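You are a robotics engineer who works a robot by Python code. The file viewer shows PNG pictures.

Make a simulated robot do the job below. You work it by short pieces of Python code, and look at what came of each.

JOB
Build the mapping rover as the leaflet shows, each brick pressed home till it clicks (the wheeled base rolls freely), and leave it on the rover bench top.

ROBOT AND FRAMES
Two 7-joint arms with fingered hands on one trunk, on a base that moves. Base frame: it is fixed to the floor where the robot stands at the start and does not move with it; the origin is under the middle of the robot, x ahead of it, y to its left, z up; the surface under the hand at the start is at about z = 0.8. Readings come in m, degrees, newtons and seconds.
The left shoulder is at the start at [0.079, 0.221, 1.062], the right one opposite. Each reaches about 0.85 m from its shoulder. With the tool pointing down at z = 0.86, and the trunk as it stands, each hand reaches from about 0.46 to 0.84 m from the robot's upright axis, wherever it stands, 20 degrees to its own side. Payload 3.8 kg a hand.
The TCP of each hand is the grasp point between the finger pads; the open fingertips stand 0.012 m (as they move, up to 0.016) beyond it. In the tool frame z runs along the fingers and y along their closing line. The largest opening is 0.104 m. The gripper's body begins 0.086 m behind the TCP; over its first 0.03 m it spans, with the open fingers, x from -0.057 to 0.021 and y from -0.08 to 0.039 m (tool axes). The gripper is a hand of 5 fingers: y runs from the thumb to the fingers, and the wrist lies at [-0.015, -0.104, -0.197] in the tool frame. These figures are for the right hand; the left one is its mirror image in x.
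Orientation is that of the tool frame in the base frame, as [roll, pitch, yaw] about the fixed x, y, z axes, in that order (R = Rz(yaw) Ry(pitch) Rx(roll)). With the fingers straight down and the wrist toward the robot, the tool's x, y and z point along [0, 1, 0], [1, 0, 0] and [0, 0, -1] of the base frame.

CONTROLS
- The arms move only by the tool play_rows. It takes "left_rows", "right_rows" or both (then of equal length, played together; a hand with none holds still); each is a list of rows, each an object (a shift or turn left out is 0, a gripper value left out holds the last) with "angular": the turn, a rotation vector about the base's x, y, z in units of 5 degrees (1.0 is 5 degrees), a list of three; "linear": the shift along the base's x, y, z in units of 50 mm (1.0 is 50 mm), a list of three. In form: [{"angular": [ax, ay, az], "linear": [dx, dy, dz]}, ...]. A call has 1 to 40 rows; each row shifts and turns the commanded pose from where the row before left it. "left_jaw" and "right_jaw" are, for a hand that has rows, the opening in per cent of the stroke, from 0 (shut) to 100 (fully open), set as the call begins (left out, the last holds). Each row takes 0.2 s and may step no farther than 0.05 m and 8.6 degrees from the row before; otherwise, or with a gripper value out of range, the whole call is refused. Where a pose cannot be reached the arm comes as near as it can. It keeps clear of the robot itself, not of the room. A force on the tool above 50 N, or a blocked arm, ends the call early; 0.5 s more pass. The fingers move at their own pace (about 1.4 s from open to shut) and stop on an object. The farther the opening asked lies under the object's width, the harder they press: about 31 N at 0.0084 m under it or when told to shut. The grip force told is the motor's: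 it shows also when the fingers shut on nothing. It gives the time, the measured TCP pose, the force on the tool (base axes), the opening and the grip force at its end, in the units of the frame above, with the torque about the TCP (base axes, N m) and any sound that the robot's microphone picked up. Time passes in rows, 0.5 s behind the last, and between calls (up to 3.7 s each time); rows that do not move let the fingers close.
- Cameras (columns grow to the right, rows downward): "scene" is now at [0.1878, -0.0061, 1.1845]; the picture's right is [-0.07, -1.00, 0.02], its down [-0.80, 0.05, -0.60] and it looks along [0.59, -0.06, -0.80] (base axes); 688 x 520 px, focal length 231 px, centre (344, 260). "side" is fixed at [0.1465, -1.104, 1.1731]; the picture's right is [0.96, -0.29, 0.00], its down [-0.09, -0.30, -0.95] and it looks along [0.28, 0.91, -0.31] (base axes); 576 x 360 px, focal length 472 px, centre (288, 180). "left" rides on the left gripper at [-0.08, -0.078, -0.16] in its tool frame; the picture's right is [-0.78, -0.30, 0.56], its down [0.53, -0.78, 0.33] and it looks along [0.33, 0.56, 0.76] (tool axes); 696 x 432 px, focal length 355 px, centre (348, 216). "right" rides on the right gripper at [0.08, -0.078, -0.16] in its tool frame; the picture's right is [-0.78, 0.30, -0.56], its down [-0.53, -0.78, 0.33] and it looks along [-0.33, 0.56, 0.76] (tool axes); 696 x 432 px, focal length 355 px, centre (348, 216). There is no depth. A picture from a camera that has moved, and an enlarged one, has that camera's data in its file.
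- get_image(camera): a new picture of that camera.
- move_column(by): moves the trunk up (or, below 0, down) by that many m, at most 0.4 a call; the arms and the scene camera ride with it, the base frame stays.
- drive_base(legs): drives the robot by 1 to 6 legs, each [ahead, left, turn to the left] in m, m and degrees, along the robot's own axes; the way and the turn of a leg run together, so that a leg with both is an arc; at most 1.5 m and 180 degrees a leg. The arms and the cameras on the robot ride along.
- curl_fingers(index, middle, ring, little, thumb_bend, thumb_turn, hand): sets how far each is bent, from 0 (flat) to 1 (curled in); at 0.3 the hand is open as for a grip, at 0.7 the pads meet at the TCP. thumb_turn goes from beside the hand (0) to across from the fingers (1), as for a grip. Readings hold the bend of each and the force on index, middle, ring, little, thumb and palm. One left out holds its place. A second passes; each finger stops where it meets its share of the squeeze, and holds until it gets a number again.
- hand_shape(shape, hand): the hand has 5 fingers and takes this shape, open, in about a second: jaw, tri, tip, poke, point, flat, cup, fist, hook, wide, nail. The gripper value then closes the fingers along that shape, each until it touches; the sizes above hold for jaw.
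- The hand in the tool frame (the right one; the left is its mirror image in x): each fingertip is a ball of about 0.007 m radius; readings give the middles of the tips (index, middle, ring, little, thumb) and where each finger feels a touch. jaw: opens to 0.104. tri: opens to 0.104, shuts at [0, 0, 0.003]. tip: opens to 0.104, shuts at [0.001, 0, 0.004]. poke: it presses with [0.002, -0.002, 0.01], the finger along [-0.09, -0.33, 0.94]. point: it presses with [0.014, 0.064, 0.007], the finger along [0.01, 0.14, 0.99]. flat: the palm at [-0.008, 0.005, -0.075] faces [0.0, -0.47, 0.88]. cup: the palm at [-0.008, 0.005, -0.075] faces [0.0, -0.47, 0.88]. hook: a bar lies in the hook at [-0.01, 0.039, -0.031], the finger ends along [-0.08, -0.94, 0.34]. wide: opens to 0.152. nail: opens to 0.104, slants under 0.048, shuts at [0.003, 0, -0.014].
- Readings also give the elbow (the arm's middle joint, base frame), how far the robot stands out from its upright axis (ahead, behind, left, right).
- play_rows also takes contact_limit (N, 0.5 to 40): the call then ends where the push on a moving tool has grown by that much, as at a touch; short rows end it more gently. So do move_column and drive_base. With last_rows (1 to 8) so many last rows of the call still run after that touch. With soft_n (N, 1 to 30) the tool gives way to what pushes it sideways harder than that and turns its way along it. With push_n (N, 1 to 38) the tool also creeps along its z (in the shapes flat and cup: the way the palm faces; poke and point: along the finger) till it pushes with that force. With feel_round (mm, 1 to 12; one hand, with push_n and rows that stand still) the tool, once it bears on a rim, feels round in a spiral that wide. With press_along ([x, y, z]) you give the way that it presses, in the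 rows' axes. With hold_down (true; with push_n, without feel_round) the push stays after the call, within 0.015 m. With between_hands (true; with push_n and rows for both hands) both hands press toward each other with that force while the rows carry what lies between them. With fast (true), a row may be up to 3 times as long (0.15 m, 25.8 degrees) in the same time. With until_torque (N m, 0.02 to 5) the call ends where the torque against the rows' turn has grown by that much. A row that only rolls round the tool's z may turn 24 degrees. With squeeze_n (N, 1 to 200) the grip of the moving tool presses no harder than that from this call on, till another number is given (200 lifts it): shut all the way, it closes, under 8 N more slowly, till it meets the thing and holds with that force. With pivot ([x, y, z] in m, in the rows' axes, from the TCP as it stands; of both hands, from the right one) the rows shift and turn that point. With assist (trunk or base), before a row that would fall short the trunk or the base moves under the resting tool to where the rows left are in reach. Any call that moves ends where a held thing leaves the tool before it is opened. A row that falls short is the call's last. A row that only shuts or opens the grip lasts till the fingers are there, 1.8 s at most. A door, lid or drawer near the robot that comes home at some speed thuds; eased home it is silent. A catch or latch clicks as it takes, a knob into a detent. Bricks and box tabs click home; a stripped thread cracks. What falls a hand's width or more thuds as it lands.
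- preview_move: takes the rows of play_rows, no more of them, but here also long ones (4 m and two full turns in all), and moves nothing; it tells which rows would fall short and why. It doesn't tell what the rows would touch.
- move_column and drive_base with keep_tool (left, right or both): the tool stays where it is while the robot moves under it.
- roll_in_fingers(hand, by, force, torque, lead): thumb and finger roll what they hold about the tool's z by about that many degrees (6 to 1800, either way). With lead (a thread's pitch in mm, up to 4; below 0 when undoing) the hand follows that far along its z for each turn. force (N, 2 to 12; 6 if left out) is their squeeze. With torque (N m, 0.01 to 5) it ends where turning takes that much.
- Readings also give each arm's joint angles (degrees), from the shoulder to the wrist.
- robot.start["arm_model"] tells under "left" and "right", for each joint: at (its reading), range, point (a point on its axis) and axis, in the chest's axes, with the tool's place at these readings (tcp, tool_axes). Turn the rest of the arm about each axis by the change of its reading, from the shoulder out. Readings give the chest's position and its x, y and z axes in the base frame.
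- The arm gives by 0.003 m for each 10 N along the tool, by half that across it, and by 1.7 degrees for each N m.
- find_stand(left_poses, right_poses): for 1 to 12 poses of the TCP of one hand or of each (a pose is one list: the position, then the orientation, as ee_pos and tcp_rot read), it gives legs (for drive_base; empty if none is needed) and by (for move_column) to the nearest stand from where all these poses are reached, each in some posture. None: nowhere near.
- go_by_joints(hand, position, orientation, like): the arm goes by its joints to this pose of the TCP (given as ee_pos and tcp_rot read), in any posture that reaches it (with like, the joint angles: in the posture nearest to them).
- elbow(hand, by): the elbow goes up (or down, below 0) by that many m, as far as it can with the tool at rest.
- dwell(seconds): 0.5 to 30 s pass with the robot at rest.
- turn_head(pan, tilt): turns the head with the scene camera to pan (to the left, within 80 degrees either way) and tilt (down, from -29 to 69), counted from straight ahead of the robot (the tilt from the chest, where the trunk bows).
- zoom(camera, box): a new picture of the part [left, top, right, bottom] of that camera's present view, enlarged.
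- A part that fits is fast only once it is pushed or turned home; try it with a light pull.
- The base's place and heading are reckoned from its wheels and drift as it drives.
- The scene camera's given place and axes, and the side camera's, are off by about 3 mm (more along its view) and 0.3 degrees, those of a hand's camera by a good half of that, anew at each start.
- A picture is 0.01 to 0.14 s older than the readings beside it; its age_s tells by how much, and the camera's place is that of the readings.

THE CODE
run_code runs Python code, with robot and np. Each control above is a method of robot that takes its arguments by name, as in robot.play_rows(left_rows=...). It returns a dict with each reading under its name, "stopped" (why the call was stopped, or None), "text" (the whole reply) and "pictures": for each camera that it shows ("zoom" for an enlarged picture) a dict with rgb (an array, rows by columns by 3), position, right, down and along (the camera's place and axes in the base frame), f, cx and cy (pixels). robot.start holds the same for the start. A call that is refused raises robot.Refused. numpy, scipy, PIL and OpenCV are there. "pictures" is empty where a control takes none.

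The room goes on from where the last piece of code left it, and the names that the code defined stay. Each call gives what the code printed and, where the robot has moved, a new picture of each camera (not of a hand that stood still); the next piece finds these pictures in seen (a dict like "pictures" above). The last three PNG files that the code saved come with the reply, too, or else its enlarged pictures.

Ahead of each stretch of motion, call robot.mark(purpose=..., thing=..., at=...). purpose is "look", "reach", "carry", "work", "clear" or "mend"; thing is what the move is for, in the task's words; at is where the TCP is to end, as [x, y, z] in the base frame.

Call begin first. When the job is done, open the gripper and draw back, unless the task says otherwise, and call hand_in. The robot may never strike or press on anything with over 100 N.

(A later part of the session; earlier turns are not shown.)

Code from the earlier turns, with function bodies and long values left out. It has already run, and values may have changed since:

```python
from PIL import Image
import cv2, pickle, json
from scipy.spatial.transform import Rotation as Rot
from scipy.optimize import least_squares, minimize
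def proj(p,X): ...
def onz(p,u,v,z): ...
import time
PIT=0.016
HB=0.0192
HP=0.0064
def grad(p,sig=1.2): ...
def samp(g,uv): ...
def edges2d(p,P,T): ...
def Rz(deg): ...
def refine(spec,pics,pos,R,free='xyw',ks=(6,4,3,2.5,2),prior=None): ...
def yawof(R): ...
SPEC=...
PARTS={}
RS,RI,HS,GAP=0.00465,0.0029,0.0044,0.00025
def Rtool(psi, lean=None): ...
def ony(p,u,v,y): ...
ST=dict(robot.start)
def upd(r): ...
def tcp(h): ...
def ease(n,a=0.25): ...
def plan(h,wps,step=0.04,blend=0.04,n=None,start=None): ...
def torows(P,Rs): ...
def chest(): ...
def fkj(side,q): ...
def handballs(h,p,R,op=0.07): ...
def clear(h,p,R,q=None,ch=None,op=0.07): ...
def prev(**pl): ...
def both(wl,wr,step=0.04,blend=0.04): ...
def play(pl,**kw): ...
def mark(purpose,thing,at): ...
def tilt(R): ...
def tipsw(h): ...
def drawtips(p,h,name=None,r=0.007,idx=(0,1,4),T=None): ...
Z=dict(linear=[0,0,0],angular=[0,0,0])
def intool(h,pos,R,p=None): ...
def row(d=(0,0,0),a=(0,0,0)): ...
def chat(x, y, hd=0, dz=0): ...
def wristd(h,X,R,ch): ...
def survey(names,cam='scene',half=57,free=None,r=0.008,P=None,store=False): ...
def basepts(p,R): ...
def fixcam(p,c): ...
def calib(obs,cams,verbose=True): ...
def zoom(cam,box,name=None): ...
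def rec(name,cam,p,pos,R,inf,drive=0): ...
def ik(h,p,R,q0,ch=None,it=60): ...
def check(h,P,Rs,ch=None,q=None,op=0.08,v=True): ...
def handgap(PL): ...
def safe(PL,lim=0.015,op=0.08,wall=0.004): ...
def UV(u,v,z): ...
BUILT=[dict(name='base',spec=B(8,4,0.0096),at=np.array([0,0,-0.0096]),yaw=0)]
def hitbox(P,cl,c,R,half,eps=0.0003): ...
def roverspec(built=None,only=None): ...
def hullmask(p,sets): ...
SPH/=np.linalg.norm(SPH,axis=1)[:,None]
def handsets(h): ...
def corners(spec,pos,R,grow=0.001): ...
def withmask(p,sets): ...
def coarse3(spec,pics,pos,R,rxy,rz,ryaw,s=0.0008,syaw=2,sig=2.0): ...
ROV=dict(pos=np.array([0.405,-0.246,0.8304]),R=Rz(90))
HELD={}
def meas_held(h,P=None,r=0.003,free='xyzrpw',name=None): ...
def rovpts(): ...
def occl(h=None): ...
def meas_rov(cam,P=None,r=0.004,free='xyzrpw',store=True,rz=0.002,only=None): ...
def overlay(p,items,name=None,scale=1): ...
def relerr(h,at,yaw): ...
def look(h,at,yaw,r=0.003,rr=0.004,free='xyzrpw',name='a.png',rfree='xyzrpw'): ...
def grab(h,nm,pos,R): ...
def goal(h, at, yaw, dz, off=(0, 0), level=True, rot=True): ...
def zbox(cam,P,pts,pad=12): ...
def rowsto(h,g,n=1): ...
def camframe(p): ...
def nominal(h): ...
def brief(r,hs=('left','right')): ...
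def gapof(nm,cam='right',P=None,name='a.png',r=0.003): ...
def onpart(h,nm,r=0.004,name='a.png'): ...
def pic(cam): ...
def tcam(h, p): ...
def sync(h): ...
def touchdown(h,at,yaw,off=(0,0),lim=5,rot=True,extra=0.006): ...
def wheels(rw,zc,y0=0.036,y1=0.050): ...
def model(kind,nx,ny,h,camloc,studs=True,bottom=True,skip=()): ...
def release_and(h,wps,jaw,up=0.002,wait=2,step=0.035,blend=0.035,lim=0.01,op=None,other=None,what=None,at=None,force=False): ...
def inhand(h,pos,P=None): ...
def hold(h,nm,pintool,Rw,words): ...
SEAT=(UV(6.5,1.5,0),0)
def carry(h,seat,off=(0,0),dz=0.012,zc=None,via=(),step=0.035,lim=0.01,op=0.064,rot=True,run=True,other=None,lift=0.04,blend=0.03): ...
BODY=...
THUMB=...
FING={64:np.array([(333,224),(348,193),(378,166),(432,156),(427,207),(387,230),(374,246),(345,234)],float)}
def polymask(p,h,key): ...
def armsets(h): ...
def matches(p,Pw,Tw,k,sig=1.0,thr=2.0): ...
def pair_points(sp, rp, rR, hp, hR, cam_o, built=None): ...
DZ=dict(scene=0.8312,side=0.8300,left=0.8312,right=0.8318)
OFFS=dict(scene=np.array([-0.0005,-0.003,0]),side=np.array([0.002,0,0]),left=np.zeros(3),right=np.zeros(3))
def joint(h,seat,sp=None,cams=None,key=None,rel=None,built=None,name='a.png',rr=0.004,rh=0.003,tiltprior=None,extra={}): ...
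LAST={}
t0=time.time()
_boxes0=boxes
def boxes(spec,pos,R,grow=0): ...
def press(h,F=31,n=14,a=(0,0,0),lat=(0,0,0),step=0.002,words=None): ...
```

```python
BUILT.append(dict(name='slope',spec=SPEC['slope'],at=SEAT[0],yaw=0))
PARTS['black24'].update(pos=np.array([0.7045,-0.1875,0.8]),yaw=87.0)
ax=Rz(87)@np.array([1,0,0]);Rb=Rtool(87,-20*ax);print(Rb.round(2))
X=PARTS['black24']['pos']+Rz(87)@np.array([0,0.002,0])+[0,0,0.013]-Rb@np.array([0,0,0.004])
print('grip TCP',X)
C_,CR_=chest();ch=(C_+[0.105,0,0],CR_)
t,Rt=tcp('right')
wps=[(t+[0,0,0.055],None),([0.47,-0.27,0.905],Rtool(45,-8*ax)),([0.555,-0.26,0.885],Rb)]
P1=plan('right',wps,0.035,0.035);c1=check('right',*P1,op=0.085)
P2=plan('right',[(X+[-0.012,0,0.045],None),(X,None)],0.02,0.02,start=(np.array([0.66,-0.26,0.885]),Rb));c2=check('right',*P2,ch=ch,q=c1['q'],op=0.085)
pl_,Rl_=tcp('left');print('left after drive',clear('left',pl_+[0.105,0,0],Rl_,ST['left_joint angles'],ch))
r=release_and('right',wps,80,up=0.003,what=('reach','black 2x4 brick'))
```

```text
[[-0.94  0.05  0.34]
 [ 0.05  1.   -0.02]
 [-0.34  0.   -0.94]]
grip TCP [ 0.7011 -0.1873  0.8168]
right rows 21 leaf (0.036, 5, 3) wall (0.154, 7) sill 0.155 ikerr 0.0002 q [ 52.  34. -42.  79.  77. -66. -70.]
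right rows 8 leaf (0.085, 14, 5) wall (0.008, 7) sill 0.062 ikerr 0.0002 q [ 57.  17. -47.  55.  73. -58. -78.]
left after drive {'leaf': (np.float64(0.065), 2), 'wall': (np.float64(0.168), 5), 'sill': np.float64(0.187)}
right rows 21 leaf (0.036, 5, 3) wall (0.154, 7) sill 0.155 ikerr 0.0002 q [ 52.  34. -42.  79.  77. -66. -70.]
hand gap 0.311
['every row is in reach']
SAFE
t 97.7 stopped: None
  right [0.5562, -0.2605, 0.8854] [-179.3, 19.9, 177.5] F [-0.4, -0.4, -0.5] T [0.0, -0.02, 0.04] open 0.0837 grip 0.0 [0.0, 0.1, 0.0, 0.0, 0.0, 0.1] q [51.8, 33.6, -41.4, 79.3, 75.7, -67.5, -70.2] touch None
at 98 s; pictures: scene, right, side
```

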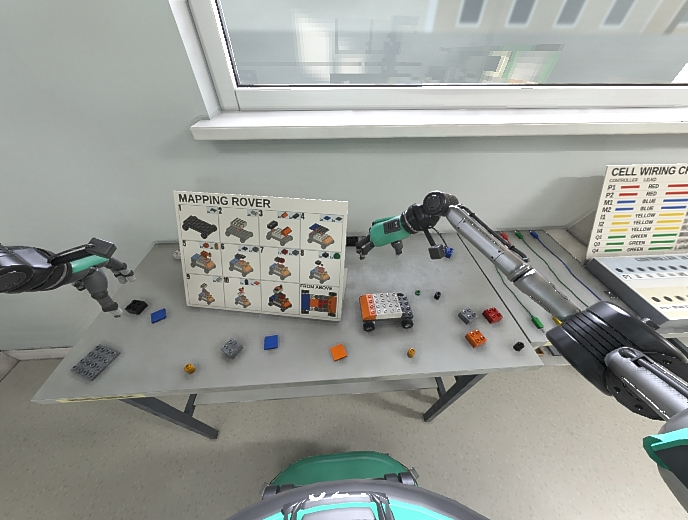

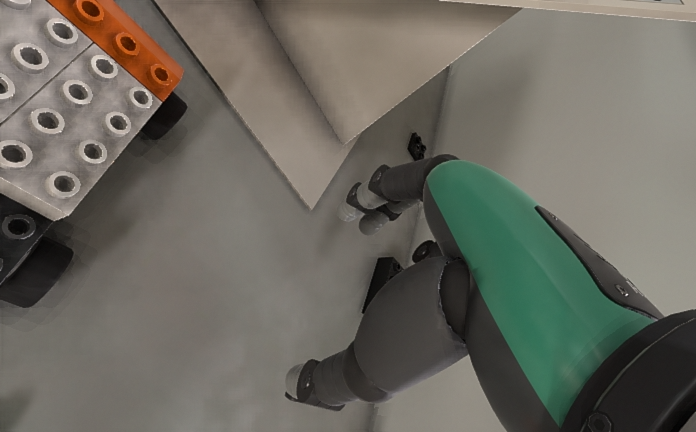

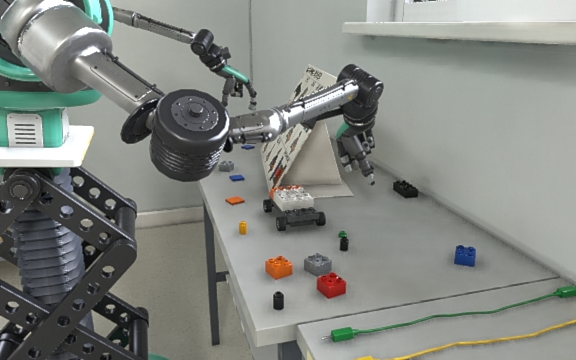

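```python
Psd=pic('side');fr=[ony(Psd,*uv,-0.24) for uv in((137,246),(148,316))];print(fr,ST['stands out'],ST['right_elbow'])
if max(f[0] for f in fr)+0.105<0.235:
    mark('reach','black 2x4 brick',tcp('right')[0]+[0.105,0,0])
    r=upd(robot.drive_base(legs=[[0.105,0,0]]));brief(r);print(r['robot x, y, heading'],r['chest position'])
    meas_rov('scene',free='xyw',rz=0,store=False)
    Psd=pic('side');z=zbox('side',Psd,[tcp('right')[0]+[0,0,0.1],PARTS['black24']['pos']+[0.06,0,0]],10);Image.fromarray(cv2.resize(drawtips(z,'right'),None,fx=2,fy=2)).save('a.png')
```

```text
[array([ 0.1072, -0.24  ,  0.773 ]), array([ 0.1134, -0.24  ,  0.6167])] [0.637, 0.361, 0.578, 0.445] [0.1969, -0.4861, 1.0372]
t 99.4 stopped: None
  left [0.5253, 0.3331, 0.9295] [179.9, -0.1, 110.2] F [0.2, -0.5, -0.8] T [-0.01, -0.05, -0.01] open 0.0825 grip 0.0 [0.0, 0.0, 0.1, 0.0, 0.0, 0.0] q [19.6, 98.1, -30.5, 114.1, 58.4, -47.5, 58.0] touch None
  right [0.6605, -0.2605, 0.8866] [-179.4, 20.0, 177.3] F [-0.5, 0.2, -0.2] T [-0.02, 0.0, 0.02] open 0.0837 grip 0.1 [0.0, 0.0, 0.0, 0.1, 0.1, 0.1] q [51.7, 33.6, -41.4, 79.4, 75.7, -67.5, -70.1] touch None
[0.063, -0.1173, 0.2] [0.0609, -0.1178, 1.1986]
rover/scene [ 0.4122 -0.2581  0.8324] yaw 90.93 tilt [0. 0.] inl 0.75 1484 sd [0.03 0.03 0.04]
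at 99 s; pictures: scene, right, left, side, a.png
```

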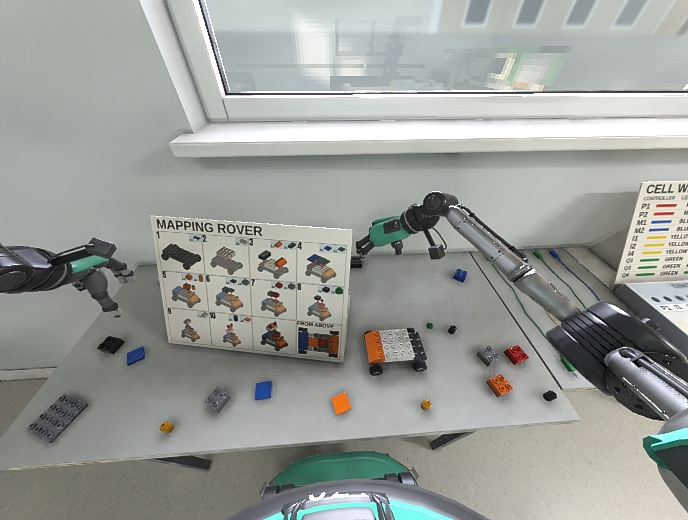

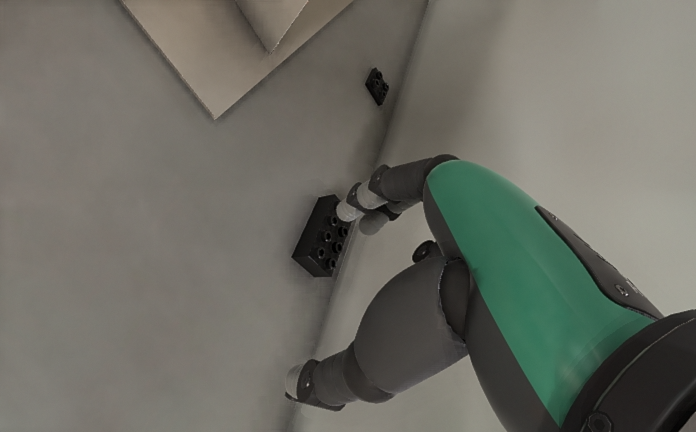

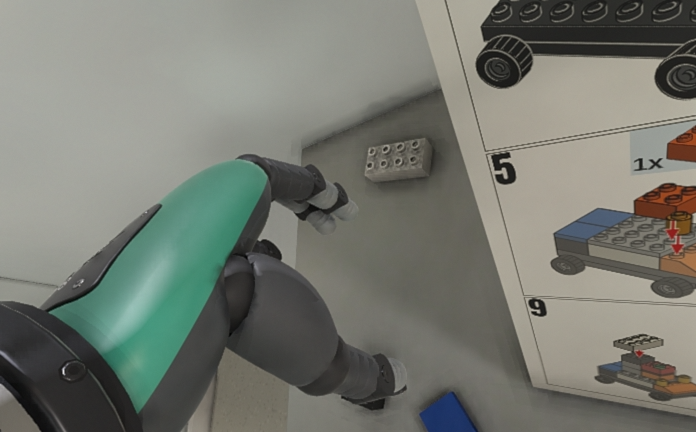

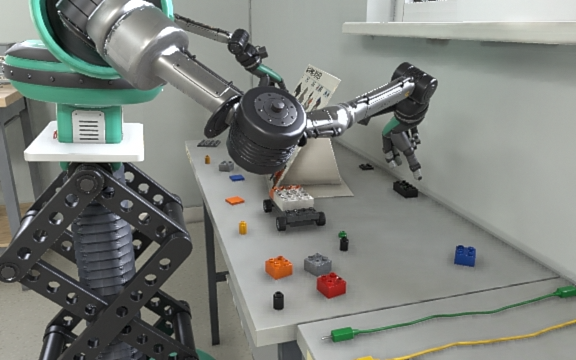

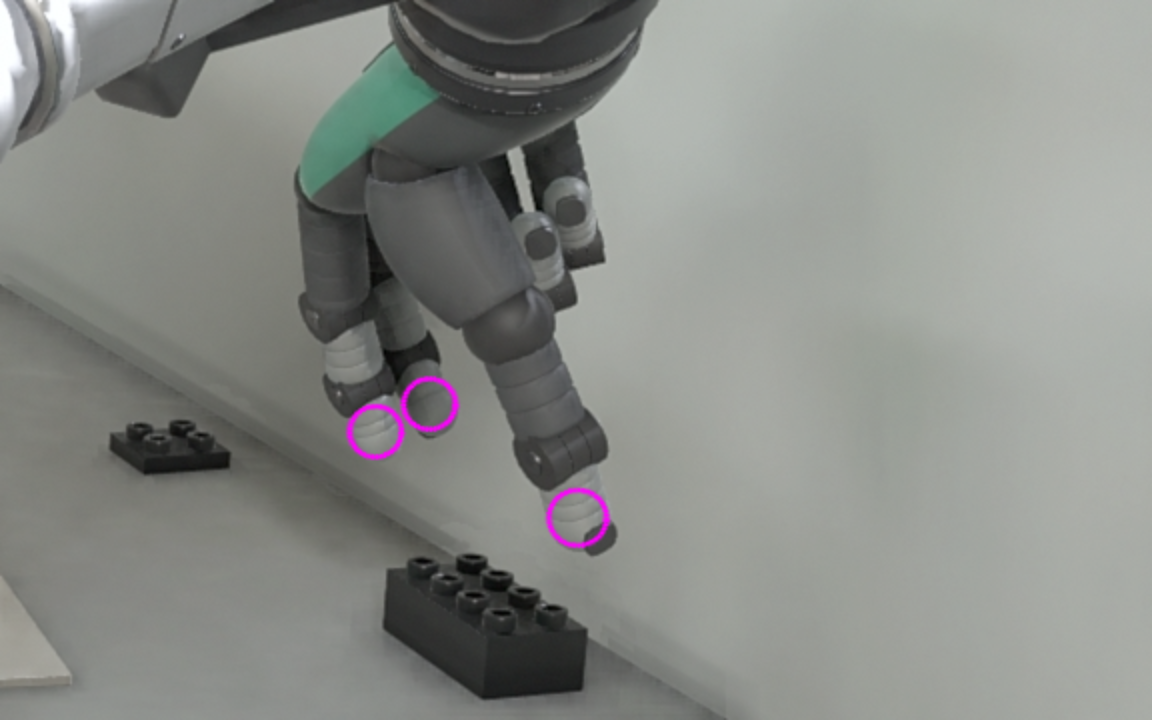

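```python
def onpart(h,nm,r=0.004,name='a.png',free=None,key=None,ryaw=4):
    P_=PARTS[nm];sp=SPEC[P_['k']];P=pic(h);R=Rz(P_['yaw']);rnd=sp['kind']=='round'
    z=zbox(h,P,corners(sp,P_['pos'],R),14)
    if h in('left','right'): z['mask']=polymask(z,h,key) if key else hullmask(z,handsets(h))
    small=rnd or not sp.get('studs',True)
    pos,R=coarse3(sp,[z],P_['pos'],R,r,0 if small or free else 0.002,0 if rnd else ryaw)
    pos,R,inf=refine(sp,[z],pos,R,free or('xy' if rnd else 'xyw' if small else 'xyzw'),ks=(8,6,4,3,2.5))
    print(h,nm,pos,'yaw %.1f'%yawof(R),'in tool',(inhand(h,pos,P)*1000).round(1) if h in('left','right') else '','inl',inf['inl'])
    if name: overlay(z,[(sp,pos,R)],name)
    return pos,R
b24=onpart('right','black24',free='xyw');bpl=onpart('right','bplate',0.008,'b.png',free='xyw');wc=onpart('left','whiteC',name=None)
pr=pic('right');print('bench back edge',[onz(pr,*uv,0.8) for uv in((428,5),(385,150),(325,330),(290,425))])
zoom('right',[232,240,232+174,240+108],'c.png');
```

```text
right black24 [ 0.707 -0.187  0.8  ] yaw 87.6 in tool [-10.6  75.4  94.4] inl 0.51
right bplate [0.7085 0.0239 0.7995] yaw -2.7 in tool [ -2.6 286.1  89.8] inl 0.56
left whiteC [0.674  0.3582 0.7982] yaw -102.1 in tool [-28.  148.  131.5] inl 0.78
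bench back edge [array([0.7512, 0.3003, 0.8   ]), array([ 0.758 , -0.0318,  0.8   ]), array([ 0.7543, -0.2519,  0.8   ]), array([ 0.7497, -0.3257,  0.8   ])]
at 99 s; pictures: a.png, b.png, c.png
```

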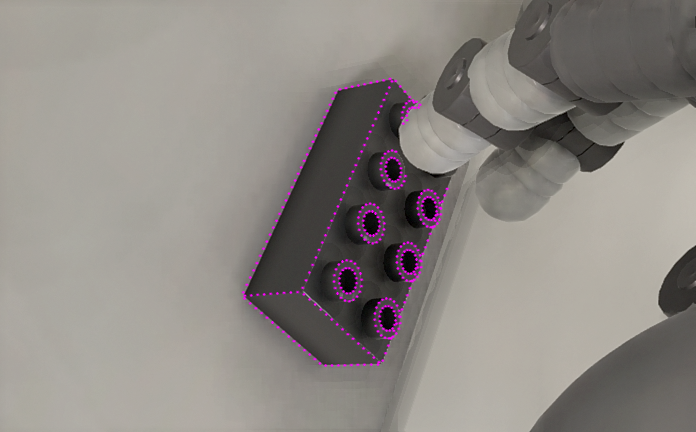

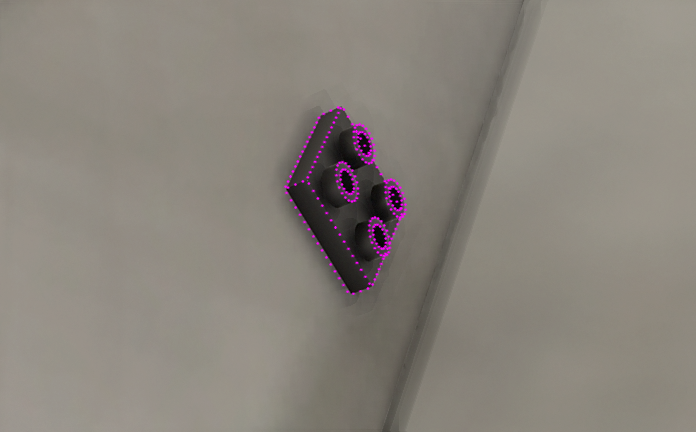

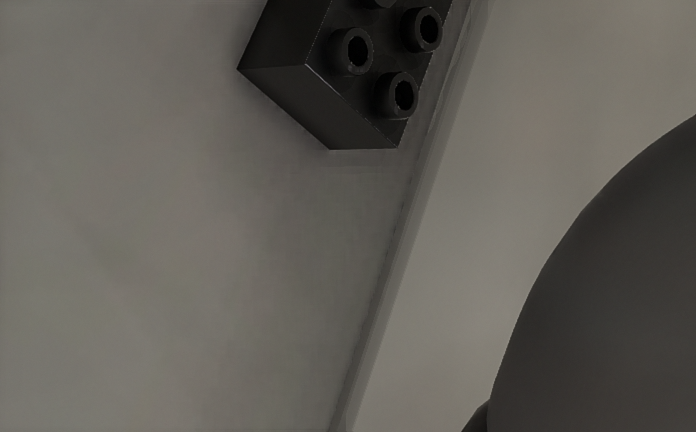

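```python
PARTS['black24'].update(pos=np.array([0.7065,-0.187,0.8]),yaw=87.5);PARTS['bplate'].update(pos=np.array([0.7085,0.0225,0.8]),yaw=-3.0);PARTS['whiteC'].update(pos=np.array([0.674,0.357,0.8]),yaw=-102.1)
def handballs(h,p,R,op=0.07):
    s=1 if h=='right' else -1;o=op/2+0.007
    Bl=[((0.009,o,0.004),.008),((-0.009,o,0.004),.008),((0,-o,0.003),.009),((0,-o*0.8-0.012,-0.04),.013),((0,-0.035,-0.08),.024),
        ((0.011,max(o+0.012,0.038),-0.035),.011),((-0.012,max(o+0.012,0.038),-0.035),.011),((-0.044,0.018,-0.042),.009),((0.008,0.025,-0.085),.017),((-0.041,0.02,-0.085),.017),
        ((0,-0.01,-0.105),.024),((-0.034,-0.01,-0.105),.024),((-0.015,-0.055,-0.135),.04),((-0.015,-0.104,-0.197),.05),((0.08,-0.085,-0.17),.028)]
    return np.array([p+R@np.array([s*b[0][0],b[0][1],b[0][2]]) for b in Bl]),np.array([b[1] for b in Bl])
ax=Rz(87.5)@np.array([1,0,0]);Rb=Rtool(87.5,-20*ax)
XB=PARTS['black24']['pos']+[-0.001,0.0005,0.0132]-Rb@np.array([0,0,0.004])
PL={'right':plan('right',[(XB+[-0.015,0,0.05],Rb),(XB+[-0.001,0,0.003],None)],0.02,0.025)}
if safe(PL,op=0.084):
    mark('reach','black 2x4 brick',XB);r=play(PL);brief(r,['right']);b24=onpart('right','black24')
    print('want in tool',Rb.T@(PARTS['black24']['pos']-XB)*1000)
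    Psd=pic('side');z=zbox('side',Psd,[tcp('right')[0]+[0,0,0.06],PARTS['black24']['pos']+[0.06,0,0]],6);Image.fromarray(cv2.resize(drawtips(z,'right'),None,fx=2,fy=2)).save('b.png')
```

```text
right rows 9 leaf (0.085, 14, 6) wall (0.015, 7) sill 0.058 ikerr 0.0001 q [ 57.  17. -46.  55.  73. -59. -79.]
hand gap 0.417
['every row is in reach']
SAFE
t 101.5 stopped: None
  right [0.7052, -0.1856, 0.8192] [-180.0, 19.7, 177.6] F [0.2, -0.3, -0.4] T [0.0, 0.0, 0.01] open 0.0837 grip 0.2 [0.0, 0.0, 0.1, 0.1, 0.1, 0.0] q [56.7, 16.0, -45.4, 54.3, 72.1, -59.6, -79.2] touch None
right black24 [ 0.7086 -0.1874  0.8001] yaw 87.7 in tool [ 3.9 -1.4 18.8] inl 0.66
want in tool [ 3.5554 -0.4559 16.7531]
at 102 s; pictures: scene, right, side, a.png, b.png
```

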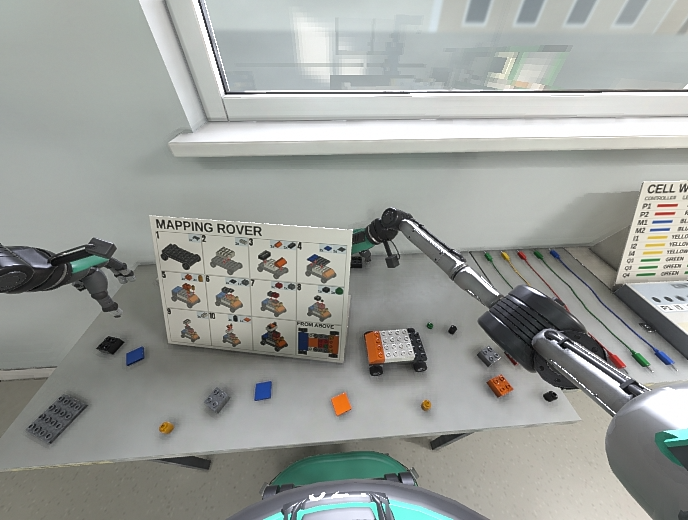

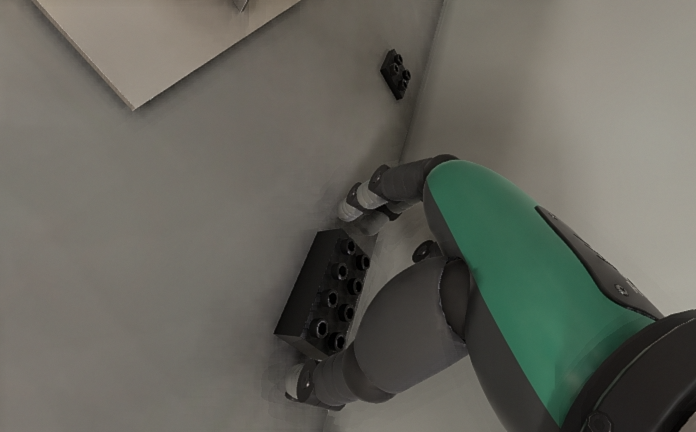

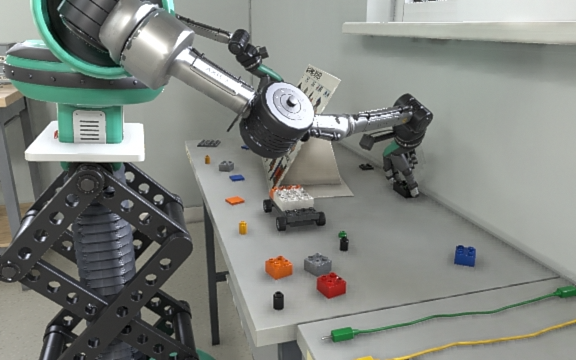

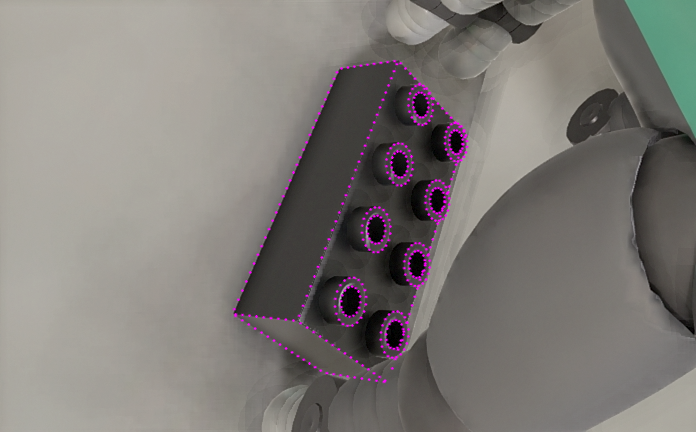

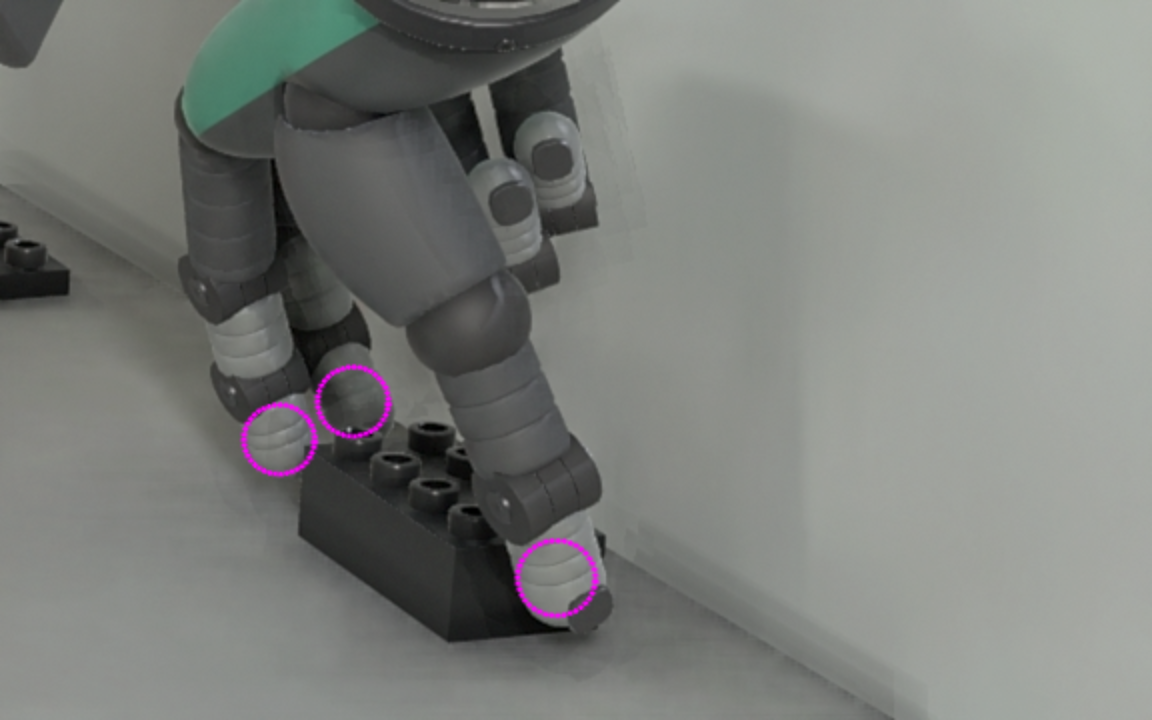

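```python
t,Rt=tcp('right');want=np.array([0.0042,-0.0005,0.0163]);e=inhand('right',b24[0]);d=Rt@(e-want);print(d)
mark('reach','black 2x4 brick',t+d)
r=upd(robot.play_rows(right_rows=[row(d),Z,Z,Z,Z,Z],right_jaw=0));brief(r,['right'])
hold('right','black24',want,b24[1],'black 2x4 brick')
ff=r['right_finger forces']
if min(ff[0],ff[1])>8:
    t,Rt=tcp('right');ax0=np.array([1.,0,0])
    Rmid=Rz(-45)@Rt
    PL={'right':plan('right',[(t+[-0.015,0,0.04],None),([0.62,-0.27,0.895],Rz(-20)@Rt),([0.545,-0.315,0.90],Rz(-60)@Rt)],0.035,0.035)}
    if safe(PL,op=0.064):
        mark('carry','black 2x4 brick',PL['right'][0][-1]);r=play(PL);brief(r,['right'])
```

```text
[ 0.0011 -0.0009 -0.0023]
t 103.2 stopped: None
  right [0.7066, -0.1857, 0.8164] [-180.0, 19.7, 177.5] F [-0.4, 0.8, 0.9] T [-0.01, -0.01, 0.02] open 0.0535 grip 31.2 [14.7, 15.1, 0.0, 0.0, 29.8, 0.1] q [56.6, 15.8, -45.4, 53.9, 72.2, -59.4, -79.6] touch [[0.0089, 0.033, 0.0037], [-0.0095, 0.0327, 0.0035], None, None, [-0.0003, -0.031, 0.0029]]
  + right_mean force : [-0.21, -0.12, 0.04]
right rows 14 leaf (0.083, 14, 3) wall (0.011, 7) sill 0.069 ikerr 0.0002 q [ 28.  48. -35. 124.  25. -77.  15.]
hand gap 0.417
['every row is in reach']
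SAFE
t 106.4 stopped: None
  right [0.5425, -0.3168, 0.9002] [180.0, 19.6, 117.5] F [0.3, 1.1, 0.3] T [0.01, 0.01, -0.02] open 0.0499 grip 31.0 [14.8, 16.3, 0.1, 0.1, 31.1, 0.0] q [28.4, 49.1, -35.2, 124.9, 26.1, -77.2, 15.5] touch [[0.0078, 0.0337, 0.0036], [-0.0094, 0.033, 0.0042], None, None, [-0.0001, -0.0306, 0.0034]]
at 106 s; pictures: scene, right, side
```

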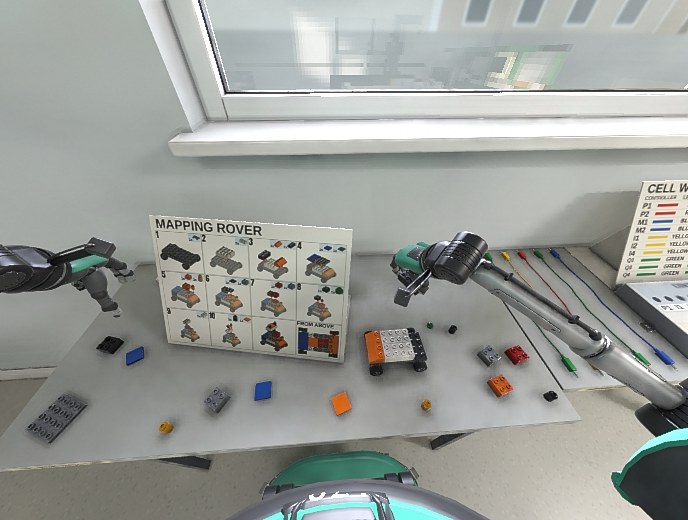

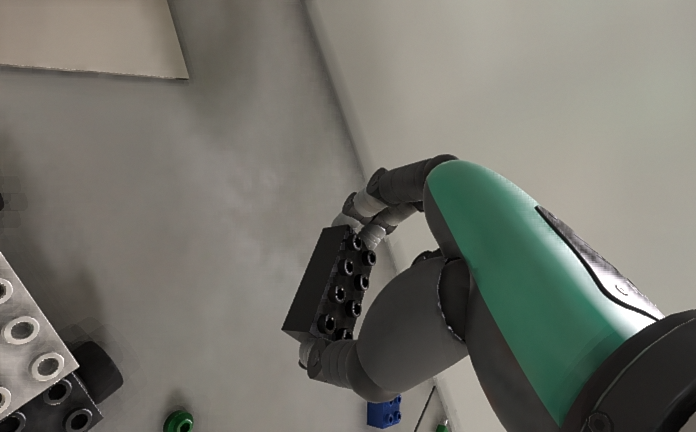

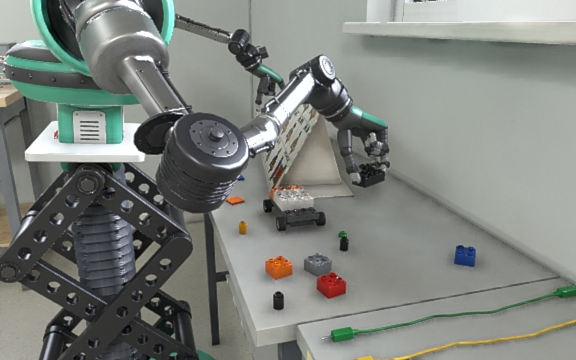

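```python
mark('carry','black 2x4 brick',tcp('right')[0]+[-0.11,0,0])
r=upd(robot.drive_base(legs=[[-0.11,0,0]]));brief(r);print(r['robot x, y, heading'])
def rov_scene(r=0.006):
    ROV['pos']=ROV['pos']+OFFS['scene'];ROV['pos'][2]=DZ['scene'];p_,R_,z=meas_rov('scene',r=r,free='xyw',rz=0,store=False)
    ROV.update(pos=np.r_[(p_-OFFS['scene'])[:2],0.8315],R=R_);return z
rov_scene();meas_held('right',r=0.002)
SEAT=(UV(0.5,1.5,0),-90)
g=goal('right',*SEAT,0.013,(-0.005,0));PL={'right':plan('right',[(g[0]+[0,-0.002,0.025],g[1]),g],0.025,0.02)}
if safe(PL,op=0.064):
    mark('carry','black 2x4 brick',g[0]);r=play(PL);brief(r,['right']);joint('right',SEAT,key=64)
```

```text
t 108.2 stopped: None
  left [0.418, 0.3319, 0.9284] [-179.8, -0.1, 110.0] F [-0.4, -0.9, 0.1] T [0.0, -0.01, 0.03] open 0.0825 grip 0.1 [0.0, 0.0, 0.0, 0.0, 0.0, 0.0] q [19.6, 98.3, -30.5, 114.2, 58.5, -47.4, 58.0] touch None
  right [0.4362, -0.3168, 0.9001] [-180.0, 19.8, 117.4] F [-0.6, -0.2, -0.2] T [-0.02, 0.05, -0.01] open 0.0494 grip 31.1 [14.9, 15.4, 0.0, 0.0, 30.4, 0.0] q [28.5, 49.1, -35.3, 124.9, 25.9, -77.3, 15.5] touch [[0.0083, 0.032, 0.0037], [-0.0088, 0.0321, 0.0035], None, None, [-0.0007, -0.0309, 0.0035]]
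[-0.0391, -0.1196, 0.2]
rover/scene [ 0.4127 -0.2582  0.83  ] yaw 91.00 tilt [0. 0.] inl 0.63 1181 sd [0.04 0.04 0.07]
held [ 0.439  -0.3196  0.8836] yaw 27.46 tilt [-0.33  0.01] in tool [ 2.06  1.25 16.83] inl 0.46 310 sd [0.25 0.15 0.21 0.22 0.16 0.18]
right rows 9 leaf (0.101, 8, 9) wall (0.263, 6) sill 0.26 ikerr 0.0001 q [ 27.  38. -42. 122.   4. -95.  39.]
hand gap 0.359
['every row is in reach']
SAFE
t 110.4 stopped: None
  right [0.4087, -0.3048, 0.8614] [-179.8, 19.6, 91.3] F [0.0, 0.1, -0.1] T [0.03, -0.03, -0.01] open 0.0494 grip 31.0 [14.9, 15.4, 0.0, 0.0, 30.3, 0.0] q [26.3, 37.5, -42.2, 122.4, 3.9, -95.0, 38.4] touch [[0.0083, 0.0325, 0.0039], [-0.009, 0.0326, 0.0042], None, None, [-0.0002, -0.0316, 0.0028]]
part - seat (u,v,z mm) [-3.71  2.58 13.47] turn [ 0.11 -0.07 -0.15] sd [0.06 0.04 0.04 0.07 0.1  0.07] {('right', 'rover'): 1710, ('right', 'part'): 494, ('scene', 'rover'): 681, ('scene', 'part'): 35, ('side', 'rover'): 485, ('side', 'part'): 192}
   rover in right [ 0.4114 -0.2549  0.8326] 90.86 [0.02 0.03]
   rover in scene [ 0.4134 -0.2586  0.8284] 90.98 [0.13 0.07]
   rover in side [ 0.4146 -0.2529  0.829 ] 90.8 [-0.09 -0.02]
   in tool [ 2.6  0.9 15.5]
at 110 s; pictures: scene, right, left, side, a.png
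```

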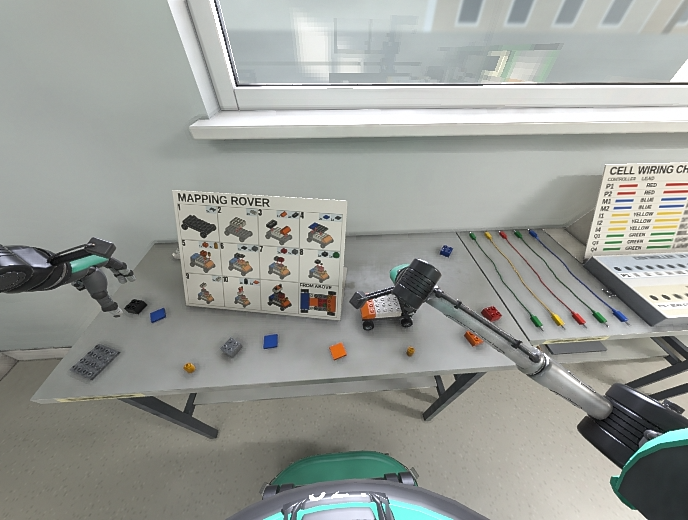

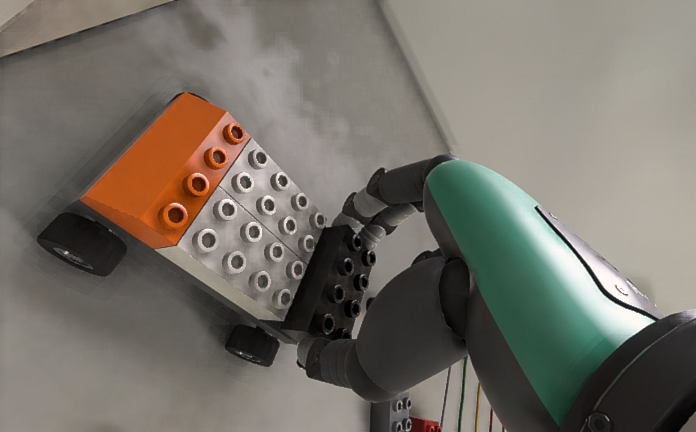

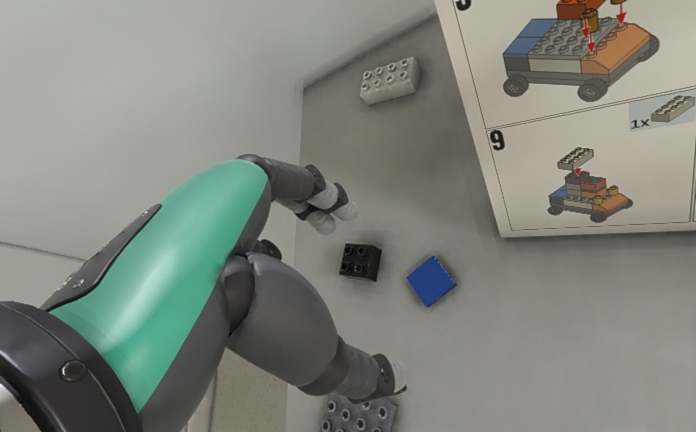

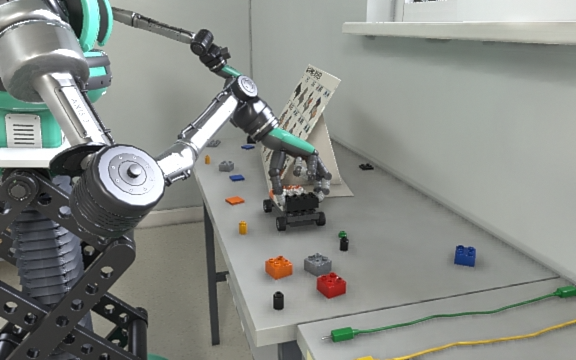

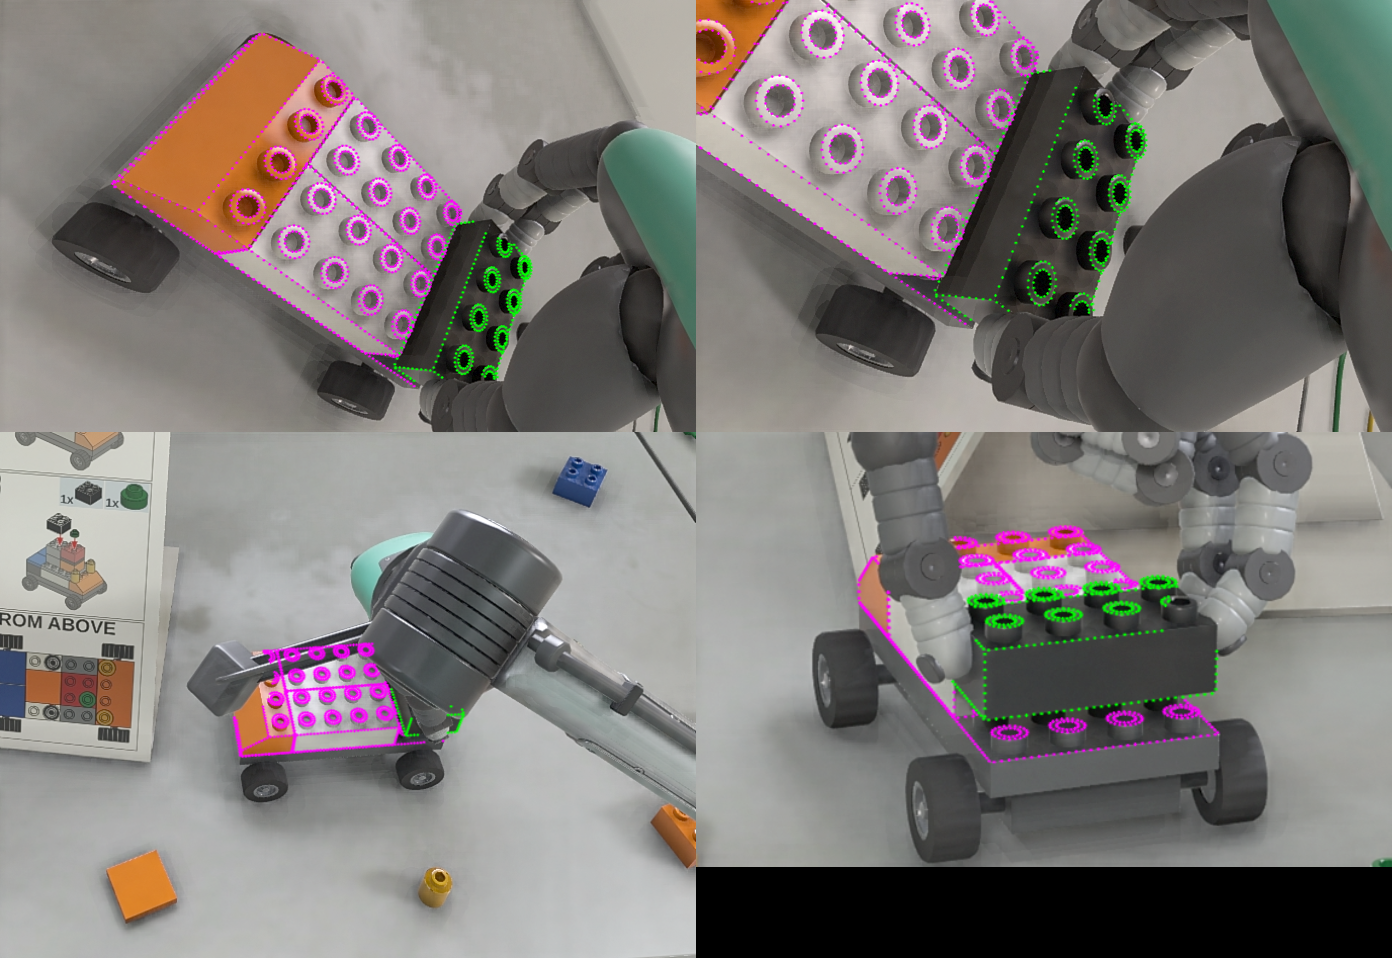

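```python
def seat_and_press(h,seat,key,off=(0,0),F=31,n=14,tol=0.0009,cams=None,lim=5,**kw):
    ROV['R']=Rz(yawof(ROV['R']))
    touchdown(h,*seat,off=off,lim=lim,**kw)
    d,tr=joint(h,seat,key=key,cams=cams)
    rnd=HELD[h]['spec']['kind']=='round'
    if np.hypot(d[0],d[1])<tol and d[2]<0.004 and (rnd or abs(tr[2])<1.2):
        a=-(ROV['R']@np.array([tr[0],tr[1],0])) if not rnd else np.zeros(3)
        r=press(h,F,n,a=np.clip(a,-2,2));joint(h,seat,key=key,cams=cams,name='b.png');return r
    print('not pressed')
r=seat_and_press('right',SEAT,64,off=(-0.0003,0),cams=('right','side'))
```

```text
t 112.7 stopped: stopped in row 9 (right hand): the force on the tool changed by as much as was asked; the commanded pose now lies on the row's line, as far along as the tool got
  right [0.4118, -0.3015, 0.8512] [-179.8, 19.6, 91.3] F [-0.1, 0.1, 1.1] T [0.02, 0.01, -0.04] open 0.0493 grip 31.6 [15.2, 15.9, 0.0, 0.0, 31.3, 0.0] q [26.0, 36.7, -43.0, 120.9, 2.8, -93.8, 38.8] touch [[0.0093, 0.0316, 0.0038], [-0.0092, 0.0321, 0.0036], None, None, [0.0, -0.0308, 0.0035]]
part - seat (u,v,z mm) [0.02 0.12 3.28] turn [-0.01  0.27 -0.  ] sd [0.06 0.05 0.03 0.07 0.1  0.08] {('right', 'rover'): 1755, ('right', 'part'): 503, ('side', 'rover'): 472, ('side', 'part'): 204}
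   rover in right [ 0.411  -0.2543  0.8328] 90.55 [0.08 0.05]
   rover in side [ 0.4146 -0.2521  0.8287] 90.51 [-0.05  0.01]
   in tool [ 3.   0.7 15.3]
t 115.8 stopped: stopped in row 13 (right hand): the force on the tool changed by as much as was asked; the commanded pose now lies on the row's line, as far along as the tool got
  right [0.4146, -0.3017, 0.8472] [178.6, 19.8, 90.1] F [-0.9, -0.2, 5.0] T [0.0, 0.07, -0.02] open 0.0488 grip 31.2 [14.1, 16.4, 0.1, 0.0, 31.1, 0.1] q [25.3, 36.5, -43.3, 120.2, 0.7, -92.4, 39.8] touch [[0.0083, 0.0303, 0.004], [-0.0084, 0.0313, 0.0039], None, None, [-0.003, -0.0336, 0.002]]
  + heard : click
part - seat (u,v,z mm) [-2.02 -1.14 -1.63] turn [-0.37  0.51  0.74] sd [0.09 0.06 0.05 0.09 0.16 0.1 ] {('right', 'rover'): 1751, ('right', 'part'): 413, ('side', 'rover'): 514, ('side', 'part'): 65}
   rover in right [ 0.4114 -0.2567  0.8322] 92.56 [0.03 0.18]
   rover in side [ 0.414  -0.2552  0.8294] 92.56 [-0.01 -0.11]
   in tool [ 0.6  0.6 16.6]
at 116 s; pictures: scene, right, side, a.png, b.png
```

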